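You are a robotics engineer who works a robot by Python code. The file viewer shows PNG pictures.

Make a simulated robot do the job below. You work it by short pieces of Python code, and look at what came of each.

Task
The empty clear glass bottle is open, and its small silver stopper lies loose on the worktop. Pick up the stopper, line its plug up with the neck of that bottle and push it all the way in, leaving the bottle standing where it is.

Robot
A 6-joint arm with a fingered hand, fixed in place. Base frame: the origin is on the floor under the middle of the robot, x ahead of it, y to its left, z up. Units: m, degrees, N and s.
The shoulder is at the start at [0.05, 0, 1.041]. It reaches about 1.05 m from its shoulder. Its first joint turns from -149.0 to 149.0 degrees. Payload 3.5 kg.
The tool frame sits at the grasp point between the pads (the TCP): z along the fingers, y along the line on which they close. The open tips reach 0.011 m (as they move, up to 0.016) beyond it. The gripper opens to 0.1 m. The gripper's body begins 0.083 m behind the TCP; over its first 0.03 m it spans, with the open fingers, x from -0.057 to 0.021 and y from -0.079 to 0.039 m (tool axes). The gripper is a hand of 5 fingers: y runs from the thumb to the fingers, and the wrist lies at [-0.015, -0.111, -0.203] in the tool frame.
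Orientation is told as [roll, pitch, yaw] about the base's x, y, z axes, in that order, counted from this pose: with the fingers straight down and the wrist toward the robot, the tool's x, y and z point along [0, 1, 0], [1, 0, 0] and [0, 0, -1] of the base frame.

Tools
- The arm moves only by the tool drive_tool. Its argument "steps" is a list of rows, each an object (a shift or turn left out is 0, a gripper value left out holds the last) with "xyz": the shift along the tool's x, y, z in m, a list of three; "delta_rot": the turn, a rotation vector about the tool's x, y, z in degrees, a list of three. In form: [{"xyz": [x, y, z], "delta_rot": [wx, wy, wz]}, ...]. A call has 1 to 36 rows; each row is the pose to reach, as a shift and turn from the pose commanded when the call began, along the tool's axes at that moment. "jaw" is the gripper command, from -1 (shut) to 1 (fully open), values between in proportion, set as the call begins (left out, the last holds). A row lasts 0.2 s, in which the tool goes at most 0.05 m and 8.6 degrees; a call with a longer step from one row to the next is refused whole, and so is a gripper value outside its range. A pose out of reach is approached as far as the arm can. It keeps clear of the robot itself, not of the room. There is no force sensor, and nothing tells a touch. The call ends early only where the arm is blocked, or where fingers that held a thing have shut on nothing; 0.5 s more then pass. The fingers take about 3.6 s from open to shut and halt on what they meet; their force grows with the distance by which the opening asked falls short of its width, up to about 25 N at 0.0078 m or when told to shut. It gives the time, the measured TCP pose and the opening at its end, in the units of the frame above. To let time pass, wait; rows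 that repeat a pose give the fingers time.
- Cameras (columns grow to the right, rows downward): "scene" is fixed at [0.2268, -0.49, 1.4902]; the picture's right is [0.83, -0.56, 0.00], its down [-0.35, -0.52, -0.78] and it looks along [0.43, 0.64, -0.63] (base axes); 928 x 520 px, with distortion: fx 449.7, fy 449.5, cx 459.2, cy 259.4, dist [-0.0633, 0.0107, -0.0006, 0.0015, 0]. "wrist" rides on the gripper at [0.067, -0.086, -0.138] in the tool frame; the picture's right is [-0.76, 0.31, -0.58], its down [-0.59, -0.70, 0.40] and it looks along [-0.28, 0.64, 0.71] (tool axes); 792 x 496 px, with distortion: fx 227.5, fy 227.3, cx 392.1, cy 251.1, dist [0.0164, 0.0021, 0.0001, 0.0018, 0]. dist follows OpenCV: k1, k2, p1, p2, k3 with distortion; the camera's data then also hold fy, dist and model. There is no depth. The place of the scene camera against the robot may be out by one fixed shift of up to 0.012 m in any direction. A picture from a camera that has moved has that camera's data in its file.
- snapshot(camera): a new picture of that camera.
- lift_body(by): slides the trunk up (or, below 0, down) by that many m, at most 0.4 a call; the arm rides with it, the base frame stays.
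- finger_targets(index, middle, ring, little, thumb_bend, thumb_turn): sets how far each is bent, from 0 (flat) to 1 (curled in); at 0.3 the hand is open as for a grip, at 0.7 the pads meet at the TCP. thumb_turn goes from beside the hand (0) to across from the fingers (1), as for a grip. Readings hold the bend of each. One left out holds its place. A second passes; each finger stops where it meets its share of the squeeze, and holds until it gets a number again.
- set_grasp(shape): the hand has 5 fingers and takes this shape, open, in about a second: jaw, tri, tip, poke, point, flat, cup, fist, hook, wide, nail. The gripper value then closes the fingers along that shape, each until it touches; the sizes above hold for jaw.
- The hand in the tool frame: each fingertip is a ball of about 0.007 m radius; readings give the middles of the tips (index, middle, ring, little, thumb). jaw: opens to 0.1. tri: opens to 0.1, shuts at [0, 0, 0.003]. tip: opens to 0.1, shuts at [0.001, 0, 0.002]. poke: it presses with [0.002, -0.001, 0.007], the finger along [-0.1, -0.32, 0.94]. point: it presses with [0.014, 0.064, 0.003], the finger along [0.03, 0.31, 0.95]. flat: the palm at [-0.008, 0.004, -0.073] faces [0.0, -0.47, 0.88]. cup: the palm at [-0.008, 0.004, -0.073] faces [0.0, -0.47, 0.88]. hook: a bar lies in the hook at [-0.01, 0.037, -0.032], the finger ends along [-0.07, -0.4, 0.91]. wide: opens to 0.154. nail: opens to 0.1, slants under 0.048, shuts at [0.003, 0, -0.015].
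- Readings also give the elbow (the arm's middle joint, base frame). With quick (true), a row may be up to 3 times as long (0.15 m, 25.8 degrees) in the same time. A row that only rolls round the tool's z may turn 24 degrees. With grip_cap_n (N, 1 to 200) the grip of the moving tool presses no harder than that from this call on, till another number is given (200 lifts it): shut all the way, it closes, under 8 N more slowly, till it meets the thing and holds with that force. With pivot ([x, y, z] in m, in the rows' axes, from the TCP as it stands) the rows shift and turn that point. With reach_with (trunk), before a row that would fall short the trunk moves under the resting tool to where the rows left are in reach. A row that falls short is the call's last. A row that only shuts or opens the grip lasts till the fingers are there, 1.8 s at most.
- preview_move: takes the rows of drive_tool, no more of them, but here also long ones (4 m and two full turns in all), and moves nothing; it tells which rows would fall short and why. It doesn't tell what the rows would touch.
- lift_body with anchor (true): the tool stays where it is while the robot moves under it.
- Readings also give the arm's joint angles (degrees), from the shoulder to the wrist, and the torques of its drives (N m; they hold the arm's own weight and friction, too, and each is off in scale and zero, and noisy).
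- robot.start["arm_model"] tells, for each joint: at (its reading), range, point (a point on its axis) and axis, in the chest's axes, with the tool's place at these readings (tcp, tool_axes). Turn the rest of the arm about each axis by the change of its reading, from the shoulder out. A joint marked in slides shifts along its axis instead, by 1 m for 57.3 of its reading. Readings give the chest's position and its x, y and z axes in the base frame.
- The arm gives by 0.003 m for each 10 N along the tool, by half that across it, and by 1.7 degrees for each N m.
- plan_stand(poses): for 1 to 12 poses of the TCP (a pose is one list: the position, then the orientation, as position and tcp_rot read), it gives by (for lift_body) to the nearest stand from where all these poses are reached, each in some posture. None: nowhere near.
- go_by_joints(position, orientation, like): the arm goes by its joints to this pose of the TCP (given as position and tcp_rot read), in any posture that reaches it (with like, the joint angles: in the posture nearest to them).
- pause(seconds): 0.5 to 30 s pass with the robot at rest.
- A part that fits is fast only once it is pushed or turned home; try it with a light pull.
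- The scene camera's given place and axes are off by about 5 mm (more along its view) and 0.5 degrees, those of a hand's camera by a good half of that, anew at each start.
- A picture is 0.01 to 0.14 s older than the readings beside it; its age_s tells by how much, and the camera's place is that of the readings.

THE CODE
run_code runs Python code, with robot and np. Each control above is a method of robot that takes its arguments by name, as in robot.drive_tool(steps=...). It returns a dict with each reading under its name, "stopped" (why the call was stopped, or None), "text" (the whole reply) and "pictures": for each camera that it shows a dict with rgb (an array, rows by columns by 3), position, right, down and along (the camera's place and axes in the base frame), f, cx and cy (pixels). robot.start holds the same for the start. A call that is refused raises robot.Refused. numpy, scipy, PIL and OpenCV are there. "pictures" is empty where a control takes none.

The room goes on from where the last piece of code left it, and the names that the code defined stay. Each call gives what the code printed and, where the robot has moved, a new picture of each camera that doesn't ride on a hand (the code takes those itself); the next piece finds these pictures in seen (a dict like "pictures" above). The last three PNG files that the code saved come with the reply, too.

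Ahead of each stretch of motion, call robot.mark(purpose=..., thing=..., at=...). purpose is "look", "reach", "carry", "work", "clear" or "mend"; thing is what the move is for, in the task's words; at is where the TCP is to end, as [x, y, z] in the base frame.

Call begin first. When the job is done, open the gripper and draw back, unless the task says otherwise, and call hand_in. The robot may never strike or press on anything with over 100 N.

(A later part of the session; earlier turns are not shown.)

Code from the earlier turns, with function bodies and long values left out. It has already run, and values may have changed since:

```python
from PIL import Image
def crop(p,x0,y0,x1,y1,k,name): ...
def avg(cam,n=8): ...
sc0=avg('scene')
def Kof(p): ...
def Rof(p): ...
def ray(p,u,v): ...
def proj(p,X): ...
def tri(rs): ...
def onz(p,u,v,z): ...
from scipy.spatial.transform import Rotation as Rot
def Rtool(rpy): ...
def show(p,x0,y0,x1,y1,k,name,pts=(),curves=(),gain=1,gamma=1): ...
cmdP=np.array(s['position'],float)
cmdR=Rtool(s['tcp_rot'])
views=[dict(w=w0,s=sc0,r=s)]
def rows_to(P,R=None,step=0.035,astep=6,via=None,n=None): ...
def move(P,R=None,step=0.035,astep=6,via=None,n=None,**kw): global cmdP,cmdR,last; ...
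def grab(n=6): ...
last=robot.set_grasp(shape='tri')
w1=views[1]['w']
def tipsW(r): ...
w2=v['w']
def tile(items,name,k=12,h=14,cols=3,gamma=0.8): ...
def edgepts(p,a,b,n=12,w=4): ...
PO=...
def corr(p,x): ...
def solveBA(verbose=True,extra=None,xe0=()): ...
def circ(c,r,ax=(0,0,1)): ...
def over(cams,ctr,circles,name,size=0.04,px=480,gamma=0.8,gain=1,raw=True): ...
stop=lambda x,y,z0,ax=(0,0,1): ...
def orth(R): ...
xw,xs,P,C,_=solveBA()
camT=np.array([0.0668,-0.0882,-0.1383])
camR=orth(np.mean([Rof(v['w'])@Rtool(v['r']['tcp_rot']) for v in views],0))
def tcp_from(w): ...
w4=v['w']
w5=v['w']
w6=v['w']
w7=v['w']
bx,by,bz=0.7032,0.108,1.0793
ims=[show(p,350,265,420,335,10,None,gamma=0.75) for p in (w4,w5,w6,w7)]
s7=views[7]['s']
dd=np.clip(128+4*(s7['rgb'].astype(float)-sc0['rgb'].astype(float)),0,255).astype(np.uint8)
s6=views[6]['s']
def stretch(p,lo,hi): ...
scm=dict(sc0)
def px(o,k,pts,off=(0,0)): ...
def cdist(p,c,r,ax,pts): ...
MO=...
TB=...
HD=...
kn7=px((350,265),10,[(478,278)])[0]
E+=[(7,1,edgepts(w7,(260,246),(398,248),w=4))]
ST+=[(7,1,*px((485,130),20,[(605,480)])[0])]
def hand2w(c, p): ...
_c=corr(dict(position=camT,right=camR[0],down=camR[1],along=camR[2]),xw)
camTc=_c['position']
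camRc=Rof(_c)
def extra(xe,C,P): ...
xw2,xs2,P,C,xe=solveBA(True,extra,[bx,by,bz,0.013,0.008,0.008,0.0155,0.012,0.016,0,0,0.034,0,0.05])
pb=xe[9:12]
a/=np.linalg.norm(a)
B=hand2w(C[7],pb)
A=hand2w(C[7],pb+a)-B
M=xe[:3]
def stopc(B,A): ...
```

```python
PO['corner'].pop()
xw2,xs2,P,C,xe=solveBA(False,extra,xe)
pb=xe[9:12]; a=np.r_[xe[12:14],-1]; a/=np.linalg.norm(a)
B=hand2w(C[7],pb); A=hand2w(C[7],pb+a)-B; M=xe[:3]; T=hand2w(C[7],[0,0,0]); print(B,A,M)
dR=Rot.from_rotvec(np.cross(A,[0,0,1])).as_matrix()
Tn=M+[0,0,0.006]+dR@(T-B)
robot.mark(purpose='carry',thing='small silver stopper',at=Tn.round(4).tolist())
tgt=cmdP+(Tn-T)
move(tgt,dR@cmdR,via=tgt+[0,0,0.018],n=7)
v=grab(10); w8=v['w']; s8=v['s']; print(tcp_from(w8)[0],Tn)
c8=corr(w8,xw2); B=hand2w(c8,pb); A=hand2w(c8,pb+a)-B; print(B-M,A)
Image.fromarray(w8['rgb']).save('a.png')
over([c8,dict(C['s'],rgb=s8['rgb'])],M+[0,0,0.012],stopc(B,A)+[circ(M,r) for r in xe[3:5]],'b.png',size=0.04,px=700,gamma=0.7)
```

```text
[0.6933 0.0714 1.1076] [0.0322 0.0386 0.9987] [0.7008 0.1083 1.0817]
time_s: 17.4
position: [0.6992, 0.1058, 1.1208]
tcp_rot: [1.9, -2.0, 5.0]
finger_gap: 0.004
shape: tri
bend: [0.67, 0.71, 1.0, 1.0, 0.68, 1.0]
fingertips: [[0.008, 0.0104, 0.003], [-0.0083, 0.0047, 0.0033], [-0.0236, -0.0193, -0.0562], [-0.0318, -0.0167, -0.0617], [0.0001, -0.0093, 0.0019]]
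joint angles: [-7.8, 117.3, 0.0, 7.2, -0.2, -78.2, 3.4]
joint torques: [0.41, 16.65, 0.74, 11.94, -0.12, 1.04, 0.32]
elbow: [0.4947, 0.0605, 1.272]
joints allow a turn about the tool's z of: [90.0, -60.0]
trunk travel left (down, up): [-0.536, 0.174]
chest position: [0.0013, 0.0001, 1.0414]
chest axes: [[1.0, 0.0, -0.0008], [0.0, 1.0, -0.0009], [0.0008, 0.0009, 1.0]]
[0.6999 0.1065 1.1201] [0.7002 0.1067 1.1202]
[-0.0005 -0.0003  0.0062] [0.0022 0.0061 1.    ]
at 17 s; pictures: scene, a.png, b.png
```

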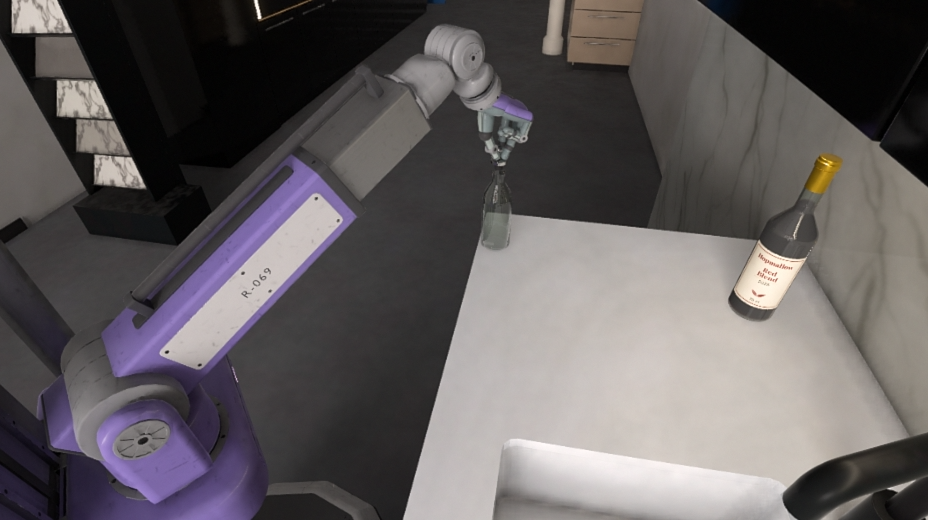

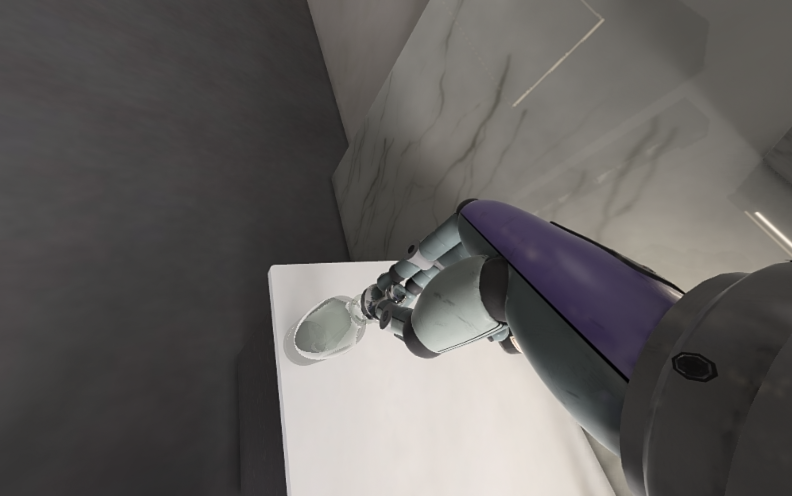

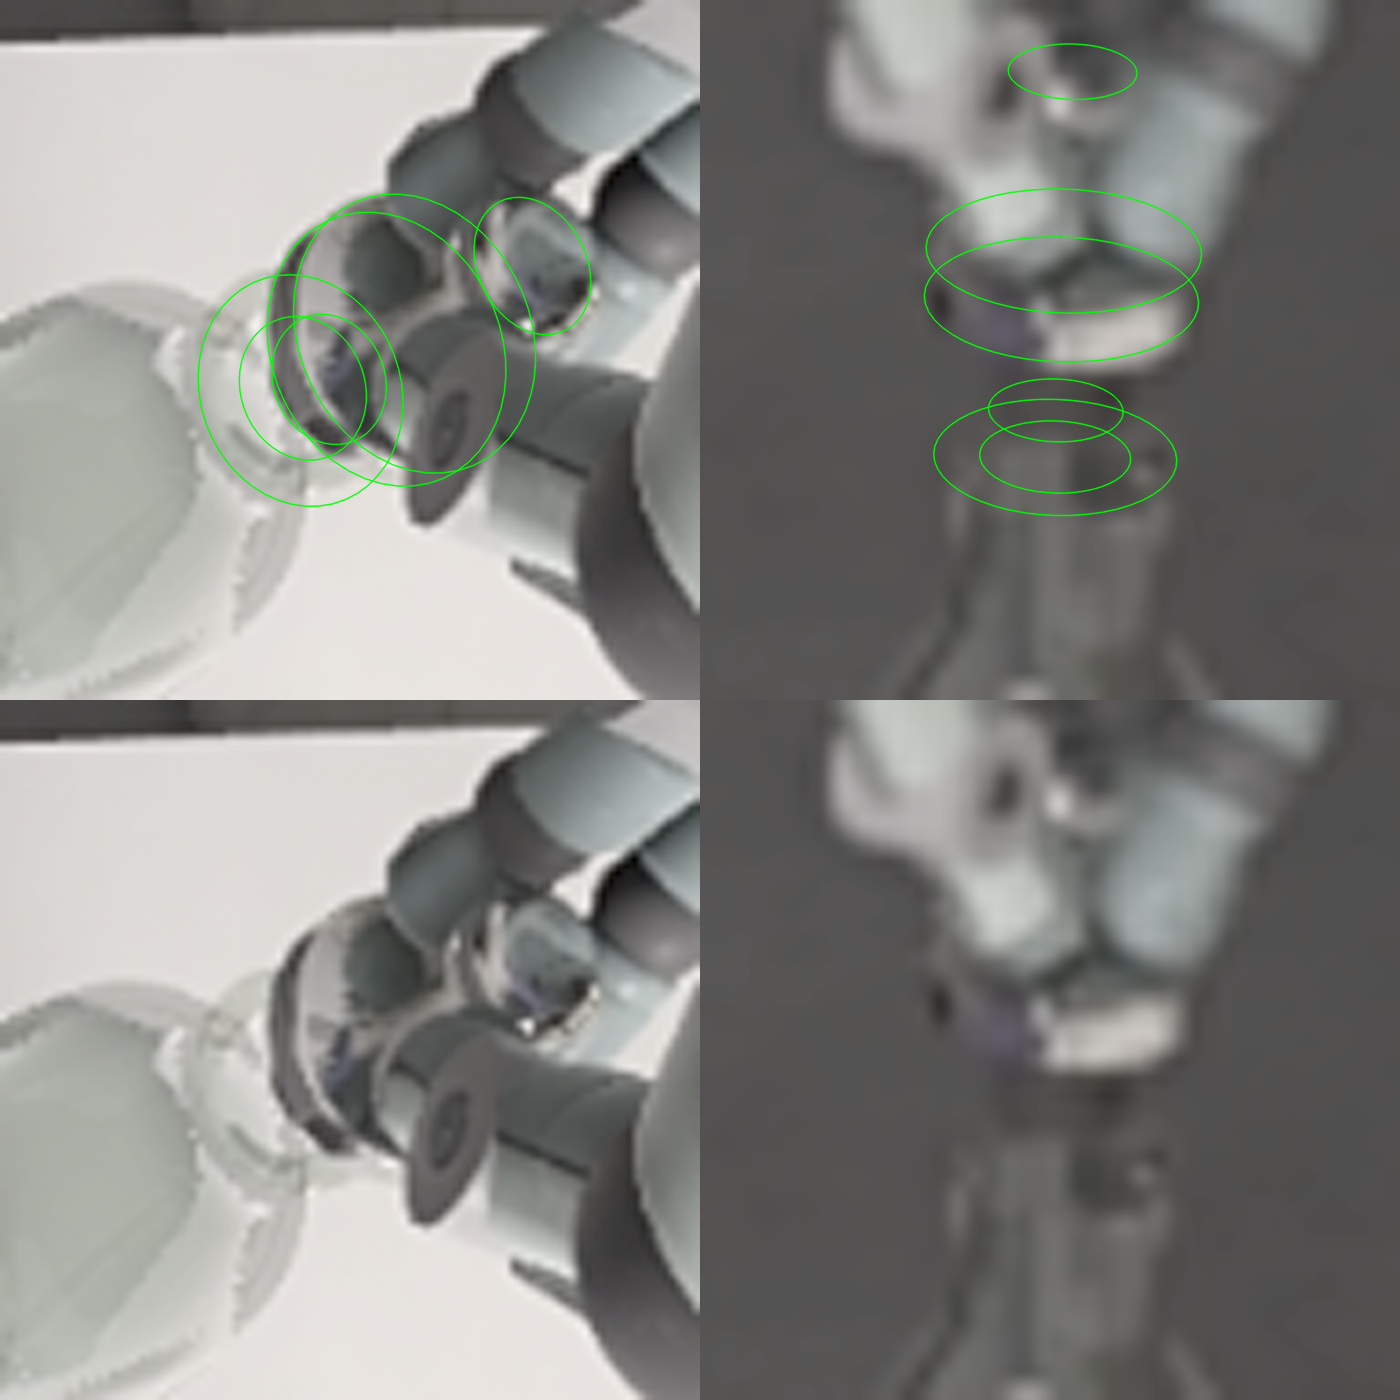

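```python
cur=[proj(c8,circ(M,r)) for r in xe[3:5]]+[proj(c8,circ(B+A*xe[7],xe[6],A))]
Image.fromarray(np.hstack([show(stretch(w8,140,235),338,280,388,330,16,None),show(stretch(w8,140,235),338,280,388,330,16,None,curves=cur)])).save('a.png')
cur=[proj(C['s'],c) for c in stopc(B,A)[:2]+[circ(M,xe[4])]]
Image.fromarray(np.hstack([show(stretch(s8,20,110),481,150,517,190,20,None),show(stretch(s8,20,110),481,150,517,190,20,None,curves=cur)])).save('b.png')
cs=[circ([M[0],M[1],z],r) for z,r in [(0.914,0.031),(1.022,0.031)]]
over([C[1],C[2],C[7],c8],[M[0],M[1],0.99],cs,'c.png',size=0.09,px=480)
```

```text
at 17 s; pictures: a.png, b.png, c.png
```

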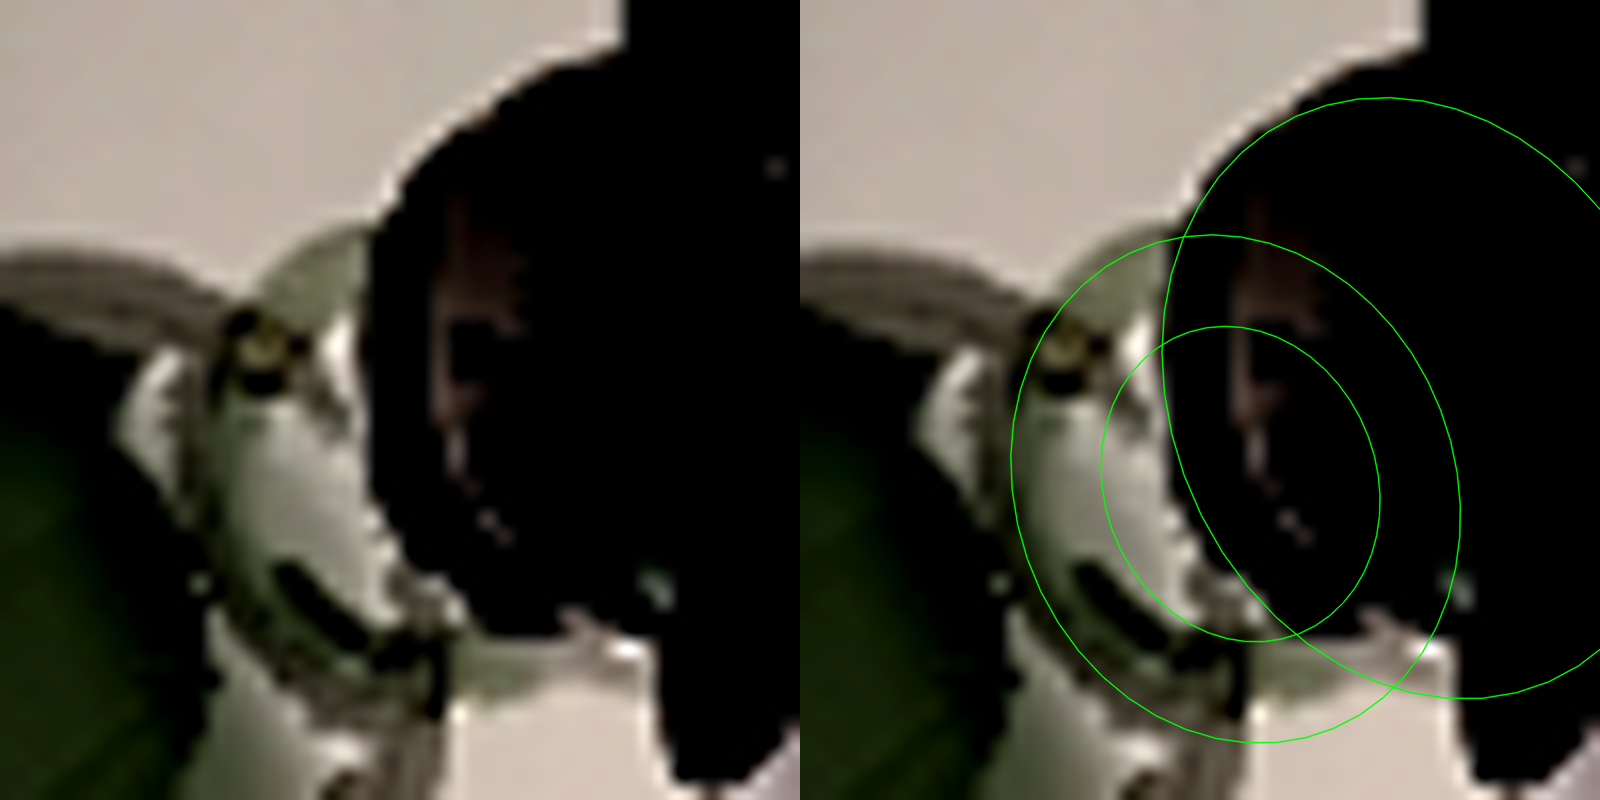

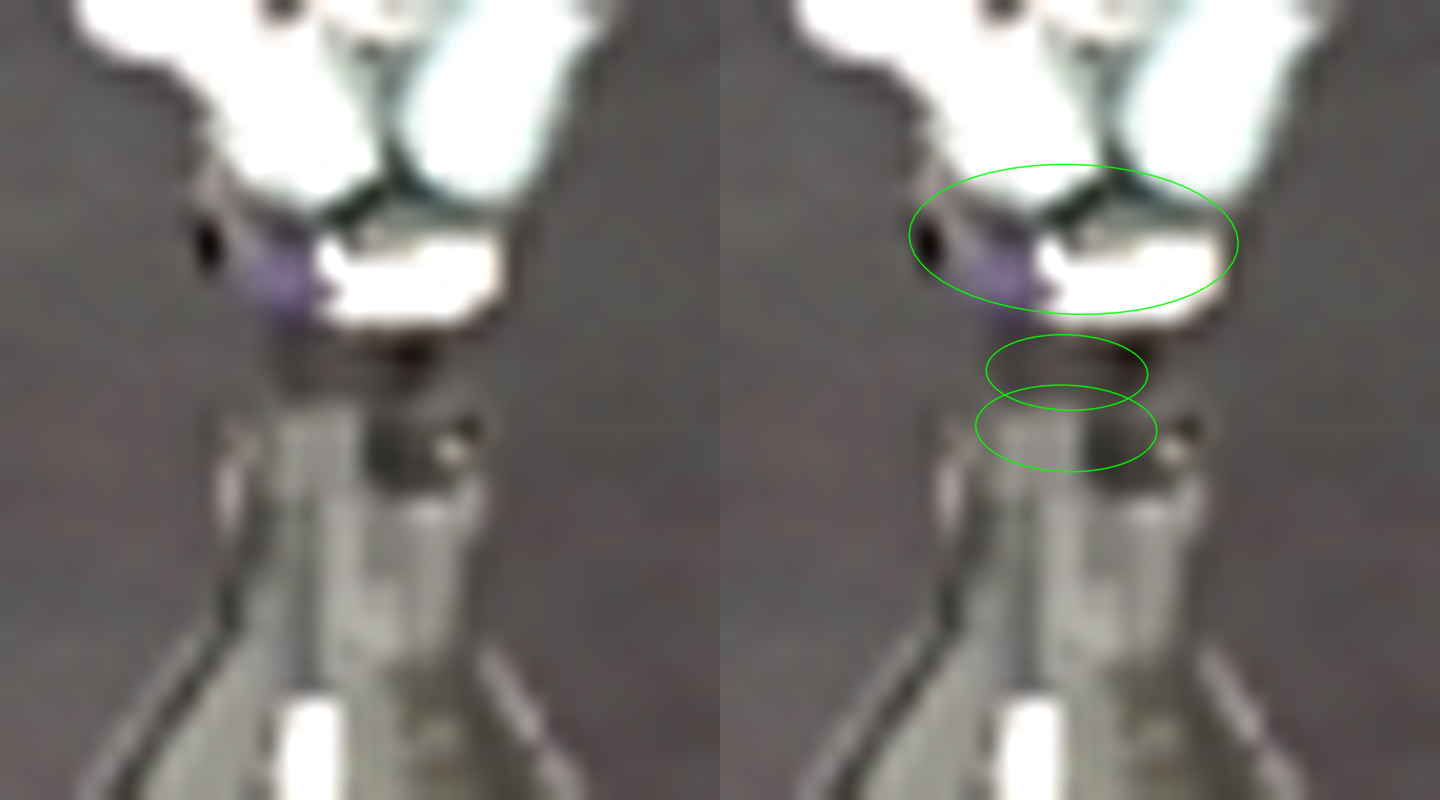

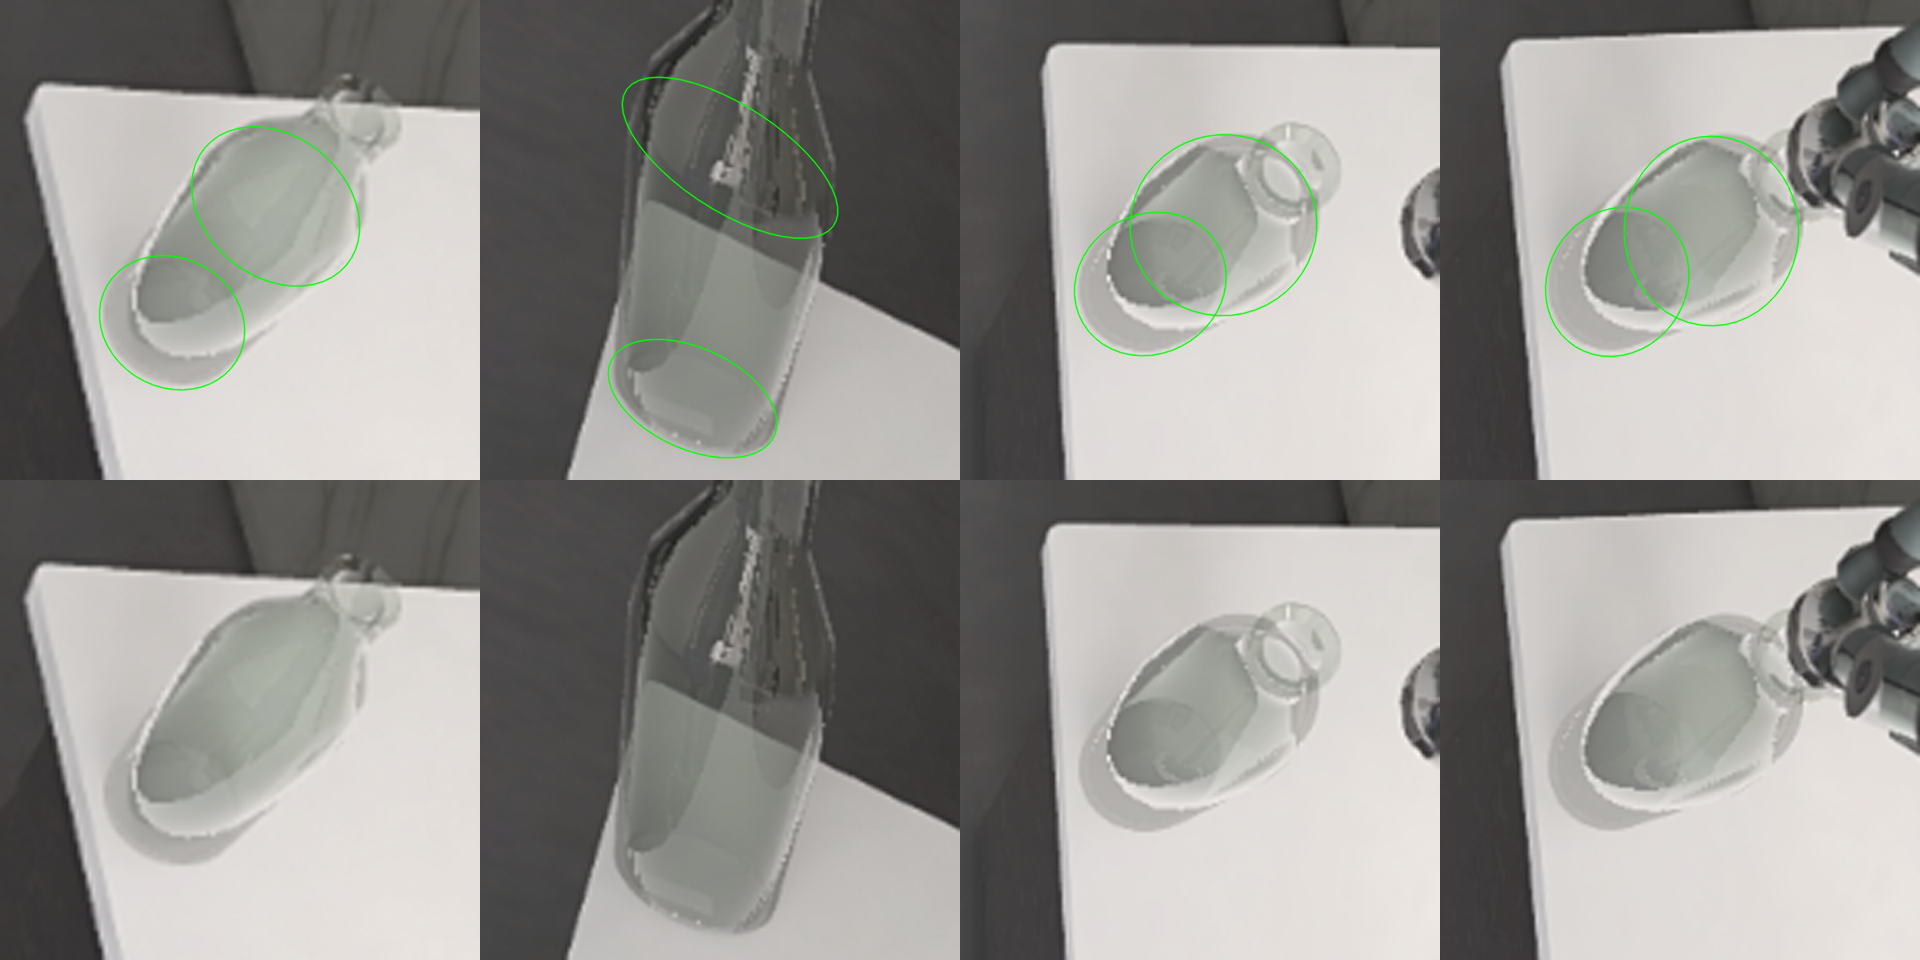

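```python
MO.append((8,0,px((338,280),16,[(360,225),(310,240),(260,280),(470,712),(520,700)])))
HD.append(('s',8,1,px((481,150),20,[(192,240),(290,315),(380,325),(450,315),(490,295),(512,255)])))
HD.append(('s',8,0,px((481,150),20,[(270,370),(432,375)])))
E+=[(8,1,edgepts(w8,(280,264.5),(385,261),w=4))]
xw2,xs2,P,C,xe=solveBA(False,extra,xe)
pb=xe[9:12]; a=np.r_[xe[12:14],-1]; a/=np.linalg.norm(a)
B=hand2w(C[8],pb); A=hand2w(C[8],pb+a)-B; M=xe[:3]; T=hand2w(C[8],[0,0,0]); print(xe,'\n',B-M,A,M,T)
for v in views[-2:]: print(v['r']['joint torques'])
```

```text
[ 0.7013  0.1086  1.0815  0.0135  0.0084  0.0076  0.0152  0.0137  0.0196
  0.0002 -0.0003  0.0329  0.0379  0.0363] 
 [-0.0012 -0.0012  0.006 ] [0.0018 0.0057 1.    ] [0.7013 0.1086 1.0815] [0.6993 0.106  1.1204]
[0.42, 17.12, 0.74, 12.84, -0.11, 0.87, 0.3]
[0.41, 16.65, 0.74, 11.94, -0.12, 1.04, 0.32]
at 17 s; pictures: none, as the robot has not moved
```

```python
def path(ds,**kw):
    global cmdP,last
    last=robot.drive_tool(steps=[dict(xyz=(cmdR.T@np.array(d)).tolist()) for d in ds],**kw)
    cmdP=cmdP+ds[-1]; print(last['text'])
def check():
    global Bc,Ac
    v=grab(10); c=corr(v['w'],xw2); Bc=hand2w(c,pb); Ac=hand2w(c,pb+a)-Bc
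    print('plug-mouth',Bc-M,Ac,'tcp',tcp_from(v['w'])[0],'meas-cmd',tcp_from(v['w'])[0]-cmdP)
    over([c,dict(C['s'],rgb=v['s']['rgb'])],M+[0,0,0.008],stopc(Bc,Ac)[1:]+[circ(M,xe[3])],'b.png',size=0.04,px=650,gamma=0.7)
    Image.fromarray(np.hstack([show(p,470,140,530,260,7,None,gamma=0.7) for p in (s8,v['s'])])).save('c.png')
    return v
print('meas-cmd before',tcp_from(w8)[0]-cmdP)
robot.mark(purpose='work',thing='small silver stopper',at=(T+[0.0012,0.0012,-0.0197]).round(4).tolist())
path([[0.0009,0.0009,-0.001],[0.0012,0.0012,-0.002]]+[[0.0012,0.0012,-z] for z in (0.0035,0.005,0.0065,0.008,0.0095,0.011)])
v=check()
```

```text
meas-cmd before [ 0.0005 -0.0012  0.002 ]
time_s: 19.7
position: [0.7011, 0.1073, 1.1096]
tcp_rot: [1.9, -2.0, 5.0]
finger_gap: 0.004
shape: tri
bend: [0.67, 0.71, 1.0, 1.0, 0.68, 1.0]
fingertips: [[0.008, 0.0104, 0.003], [-0.0083, 0.0047, 0.0033], [-0.0236, -0.0193, -0.0562], [-0.0318, -0.0167, -0.0617], [0.0001, -0.0093, 0.0019]]
joint angles: [-7.9, 116.3, 0.0, 6.9, -0.3, -77.2, 3.4]
joint torques: [0.18, 17.43, 0.74, 11.58, -0.19, 0.95, 0.33]
elbow: [0.4925, 0.0615, 1.2652]
joints allow a turn about the tool's z of: [90.0, -60.0]
trunk travel left (down, up): [-0.536, 0.174]
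chest position: [0.0013, 0.0001, 1.0414]
chest axes: [[1.0, 0.0, -0.0007], [0.0, 1.0, -0.0008], [0.0007, 0.0008, 1.0]]
plug-mouth [-0.0004 -0.0011 -0.0038] [0.0028 0.0053 1.    ] tcp [0.7005 0.1061 1.1102] meas-cmd [-0.0001 -0.0028  0.0031]
at 20 s; pictures: scene, b.png, c.png
```

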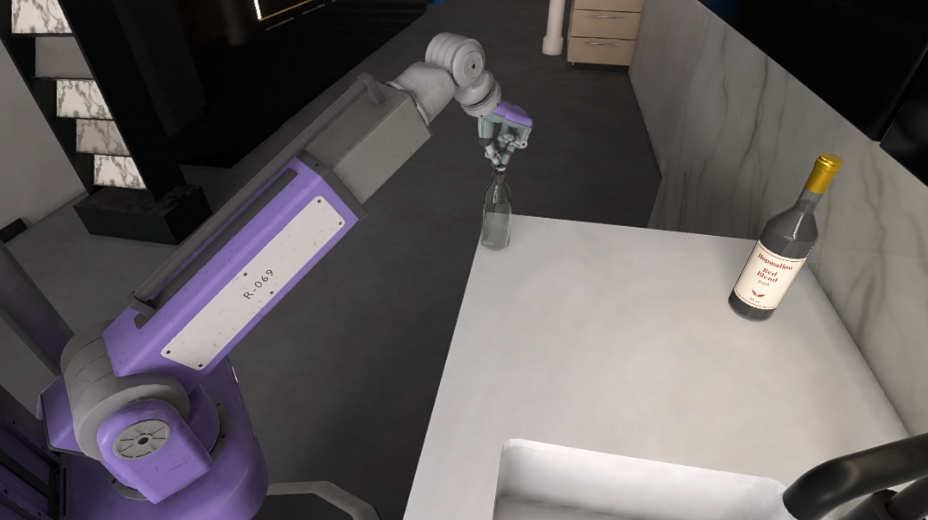

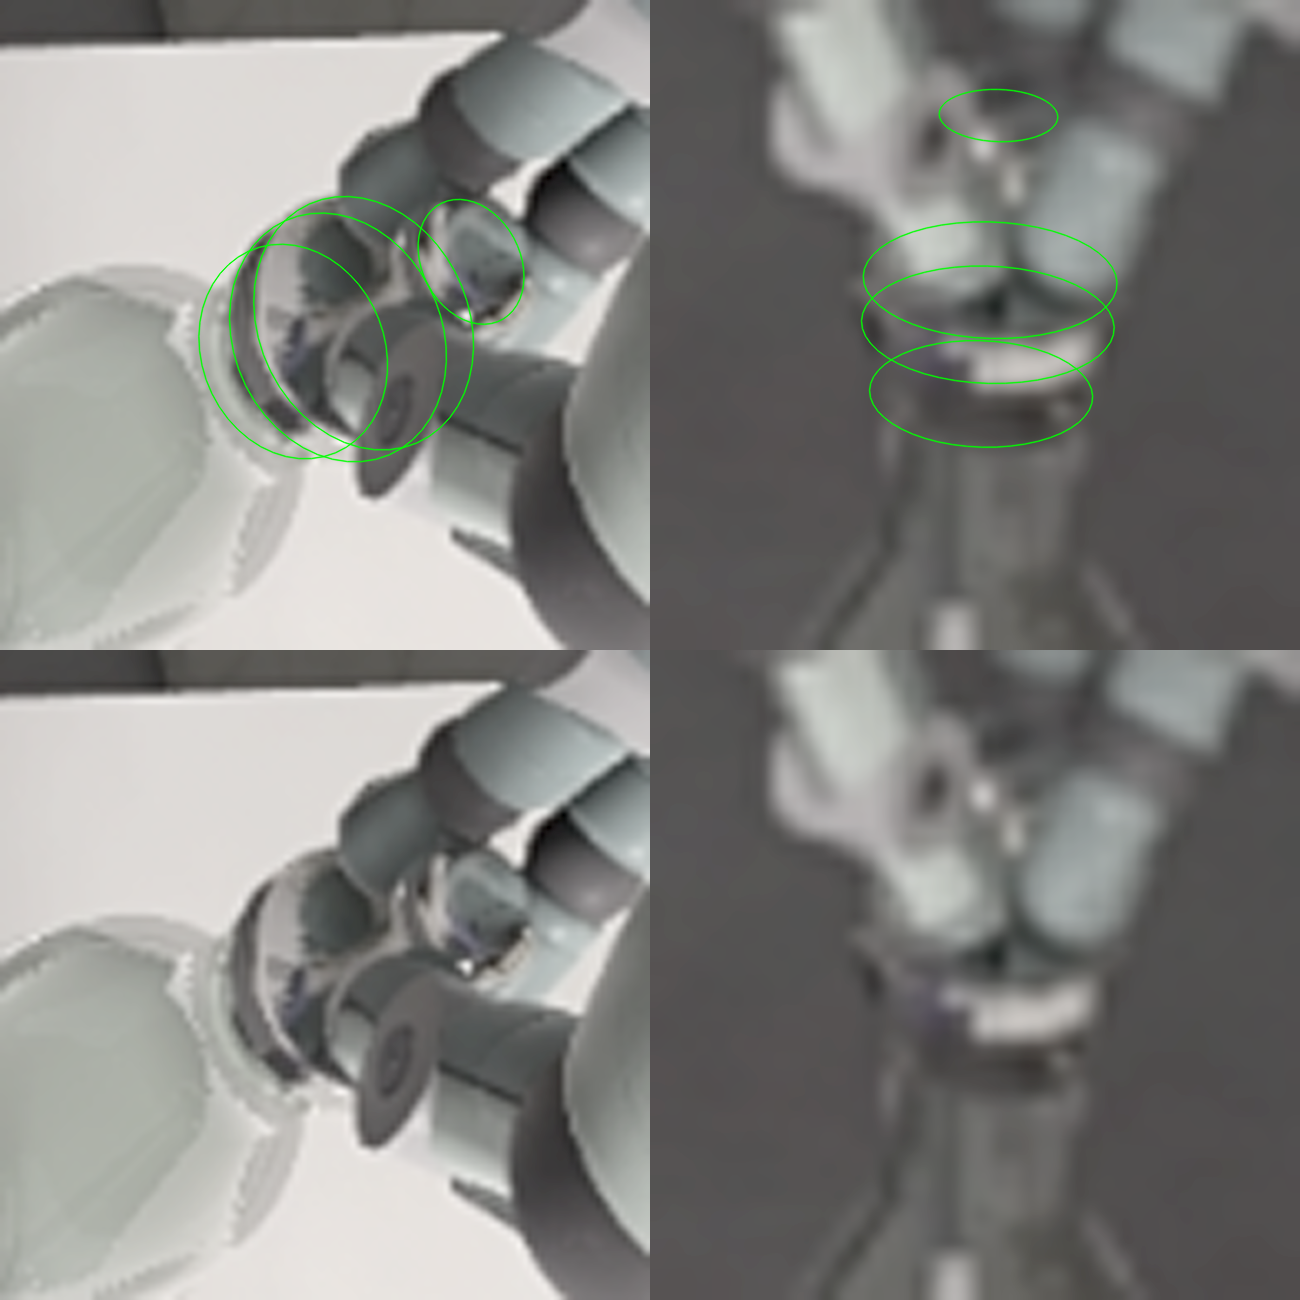

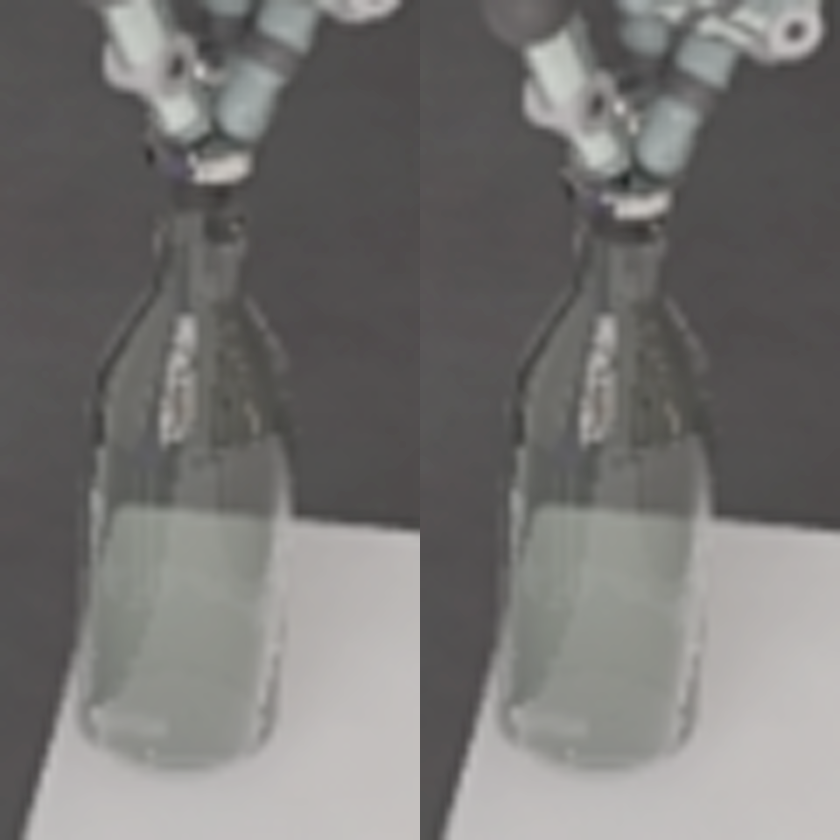

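```python
path([[0.0001,0.0003,-z] for z in np.linspace(0.0015,0.0115,7)])
v=check()
```

```text
time_s: 21.5
position: [0.7009, 0.1071, 1.1003]
tcp_rot: [1.9, -2.2, 5.1]
finger_gap: 0.0055
shape: tri
bend: [0.67, 0.71, 1.0, 1.0, 0.68, 1.0]
fingertips: [[0.008, 0.0104, 0.003], [-0.0083, 0.0047, 0.0033], [-0.0236, -0.0193, -0.0562], [-0.0318, -0.0167, -0.0617], [0.0001, -0.0093, 0.0019]]
joint angles: [-7.9, 115.5, 0.0, 6.7, -0.3, -76.2, 3.4]
joint torques: [0.31, 12.8, 0.68, 8.48, -0.28, 0.08, 0.25]
elbow: [0.4902, 0.0625, 1.2565]
joints allow a turn about the tool's z of: [90.0, -60.0]
trunk travel left (down, up): [-0.536, 0.174]
chest position: [0.0009, -0.0, 1.0415]
chest axes: [[1.0, 0.0, -0.0003], [0.0, 1.0, -0.0008], [0.0003, 0.0008, 1.0]]
plug-mouth [ 0.0013 -0.0006 -0.0139] [-0.0022  0.0049  1.    ] tcp [0.702  0.1065 1.1001] meas-cmd [ 0.0013 -0.0026  0.0045]
at 22 s; pictures: scene, b.png, c.png
```

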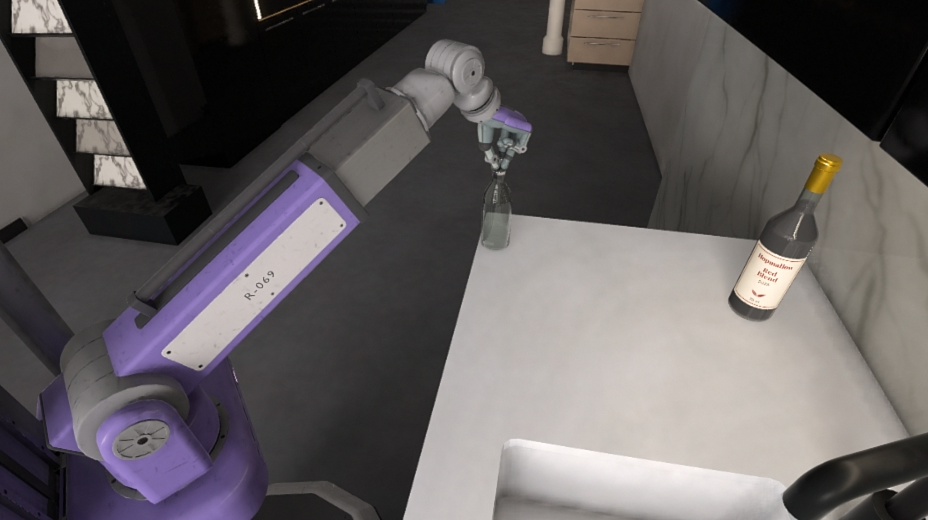

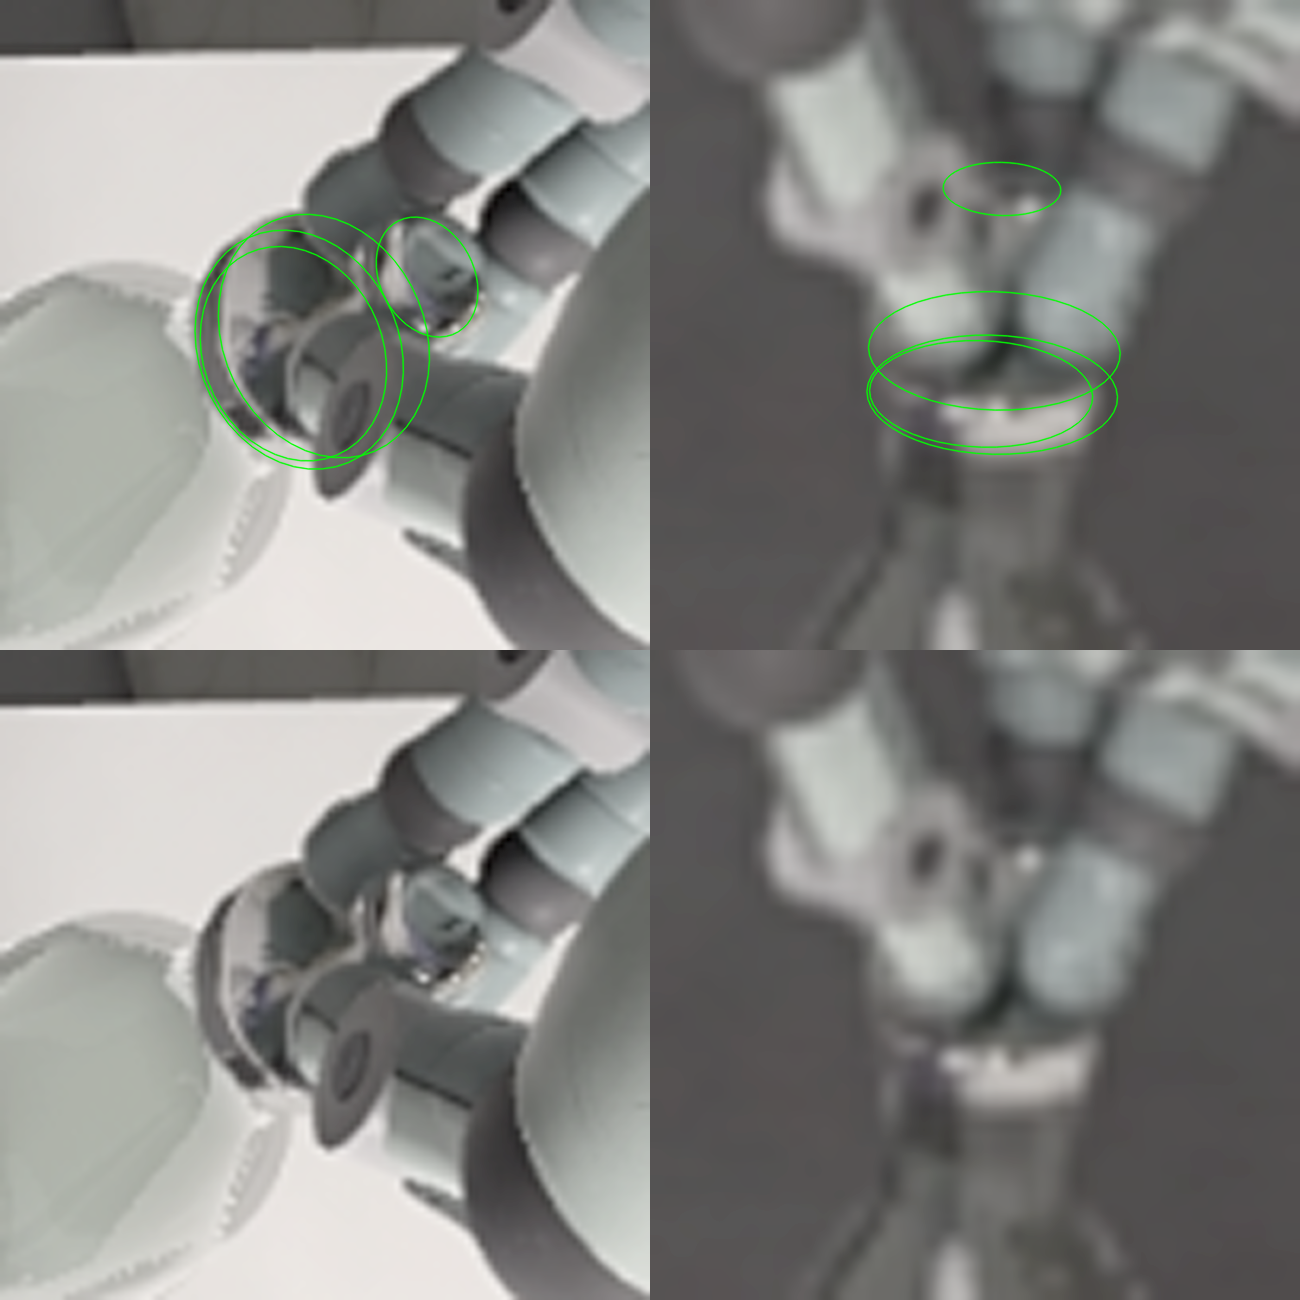

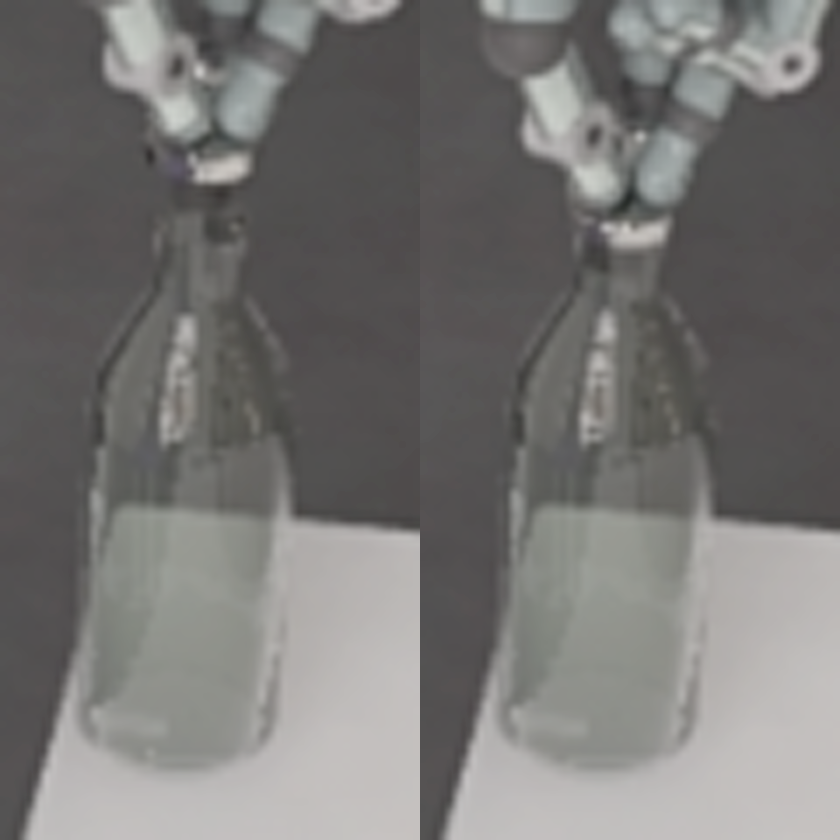

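```python
path([[0,0,-z] for z in np.linspace(0.001,0.006,6)])
v=check()
```

```text
time_s: 23.3
position: [0.6996, 0.1081, 1.0993]
tcp_rot: [1.8, -2.4, 5.0]
finger_gap: 0.0036
shape: tri
bend: [0.67, 0.71, 1.0, 1.0, 0.68, 1.0]
fingertips: [[0.009, 0.0108, 0.0027], [-0.0108, 0.0039, 0.0027], [-0.0236, -0.0193, -0.0562], [-0.0318, -0.0167, -0.0617], [0.0001, -0.0093, 0.0019]]
joint angles: [-8.0, 115.3, 0.0, 6.6, -0.4, -75.9, 3.5]
joint torques: [-1.23, 5.38, 0.66, 2.31, 0.04, -1.52, 0.25]
elbow: [0.4919, 0.0661, 1.2524]
joints allow a turn about the tool's z of: [90.0, -60.0]
trunk travel left (down, up): [-0.536, 0.174]
chest position: [-0.0005, 0.0012, 1.0406]
chest axes: [[1.0, 0.0, 0.0004], [0.0, 1.0, -0.0005], [-0.0004, 0.0005, 1.0]]
plug-mouth [ 0.      0.0001 -0.0137] [-0.0054  0.0056  1.    ] tcp [0.7006 0.1073 1.1002] meas-cmd [-0.0001 -0.0018  0.0106]
at 23 s; pictures: scene, b.png, c.png
```

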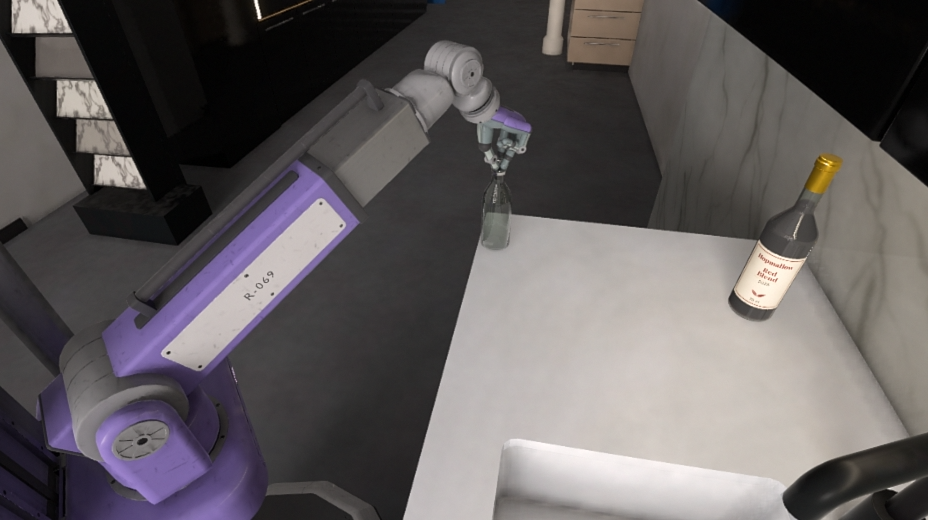

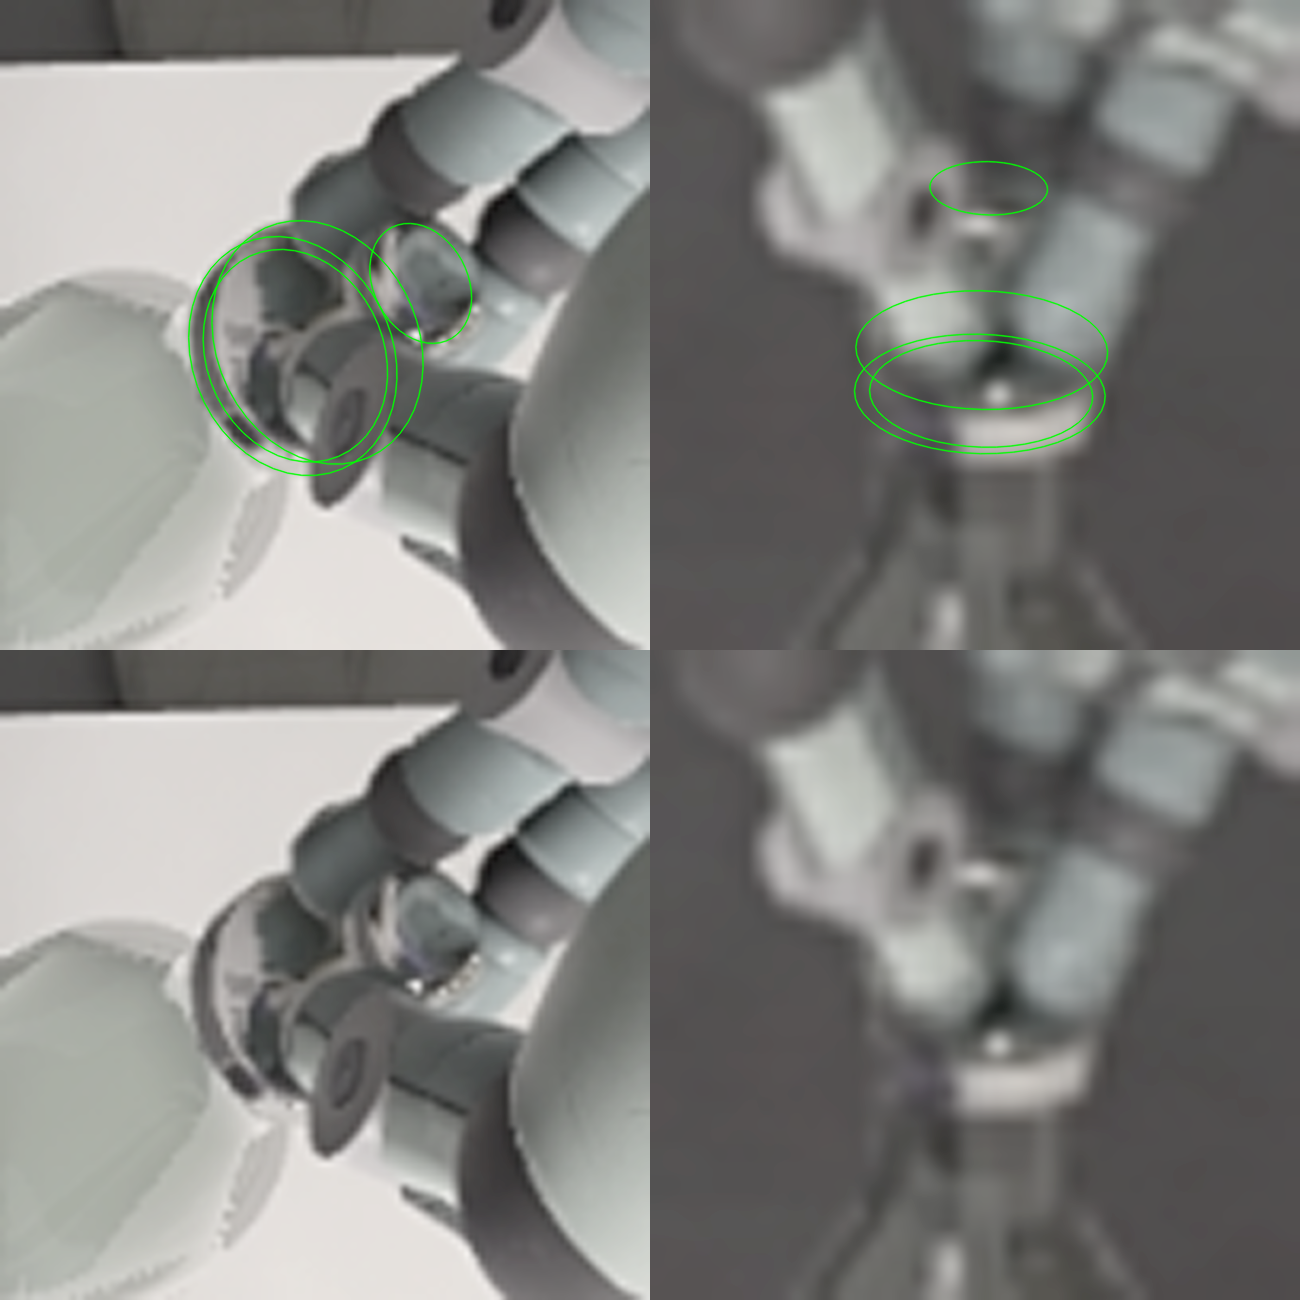

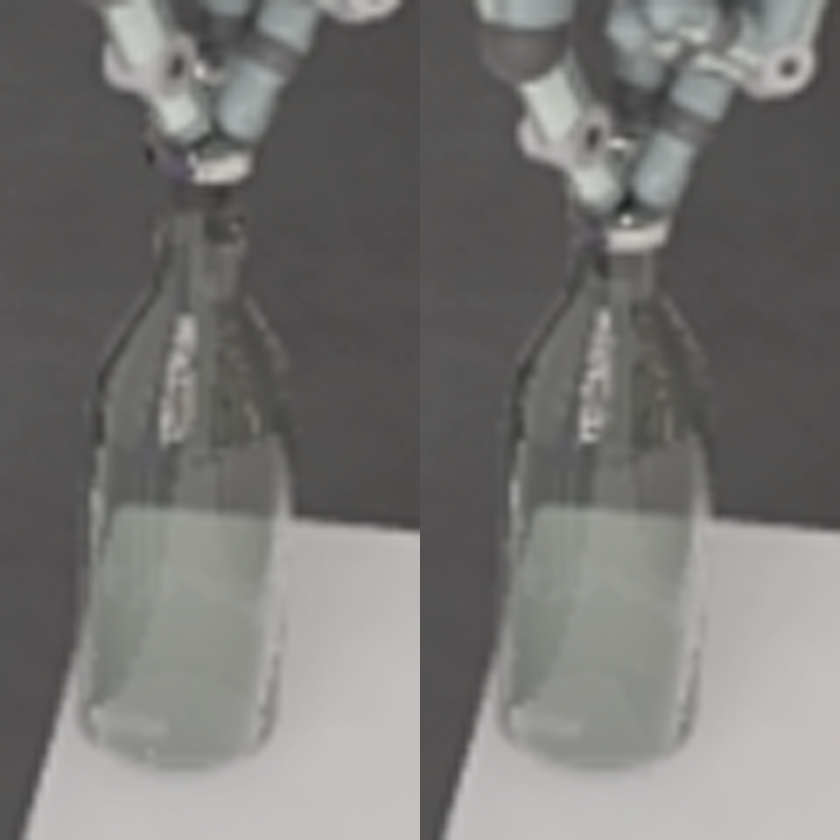

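```python
path([np.array([0.0005,-0.0013,-0.0035])*t for t in (0.25,0.5,0.75,1)])
v=check()
```

```text
time_s: 24.1
position: [0.7, 0.1066, 1.0992]
tcp_rot: [1.9, -2.4, 5.1]
finger_gap: 0.0039
shape: tri
bend: [0.67, 0.72, 1.0, 1.0, 0.68, 1.0]
fingertips: [[0.009, 0.0108, 0.0027], [-0.0101, 0.004, 0.0015], [-0.0236, -0.0193, -0.0562], [-0.0318, -0.0167, -0.0617], [0.0001, -0.0093, 0.0019]]
joint angles: [-7.8, 115.3, 0.0, 6.7, -0.2, -75.9, 3.4]
joint torques: [0.99, -0.36, 0.73, -0.23, -0.66, -2.02, 0.02]
elbow: [0.4914, 0.06, 1.2563]
joints allow a turn about the tool's z of: [90.0, -60.0]
trunk travel left (down, up): [-0.536, 0.174]
chest position: [-0.001, 0.0014, 1.0407]
chest axes: [[1.0, 0.0001, 0.0009], [-0.0001, 1.0, -0.0007], [-0.0009, 0.0007, 1.0]]
plug-mouth [ 0.0001 -0.0007 -0.0142] [-0.0047  0.0024  1.    ] tcp [0.7007 0.1064 1.0998] meas-cmd [-0.0005 -0.0014  0.0137]
at 24 s; pictures: scene, b.png, c.png
```

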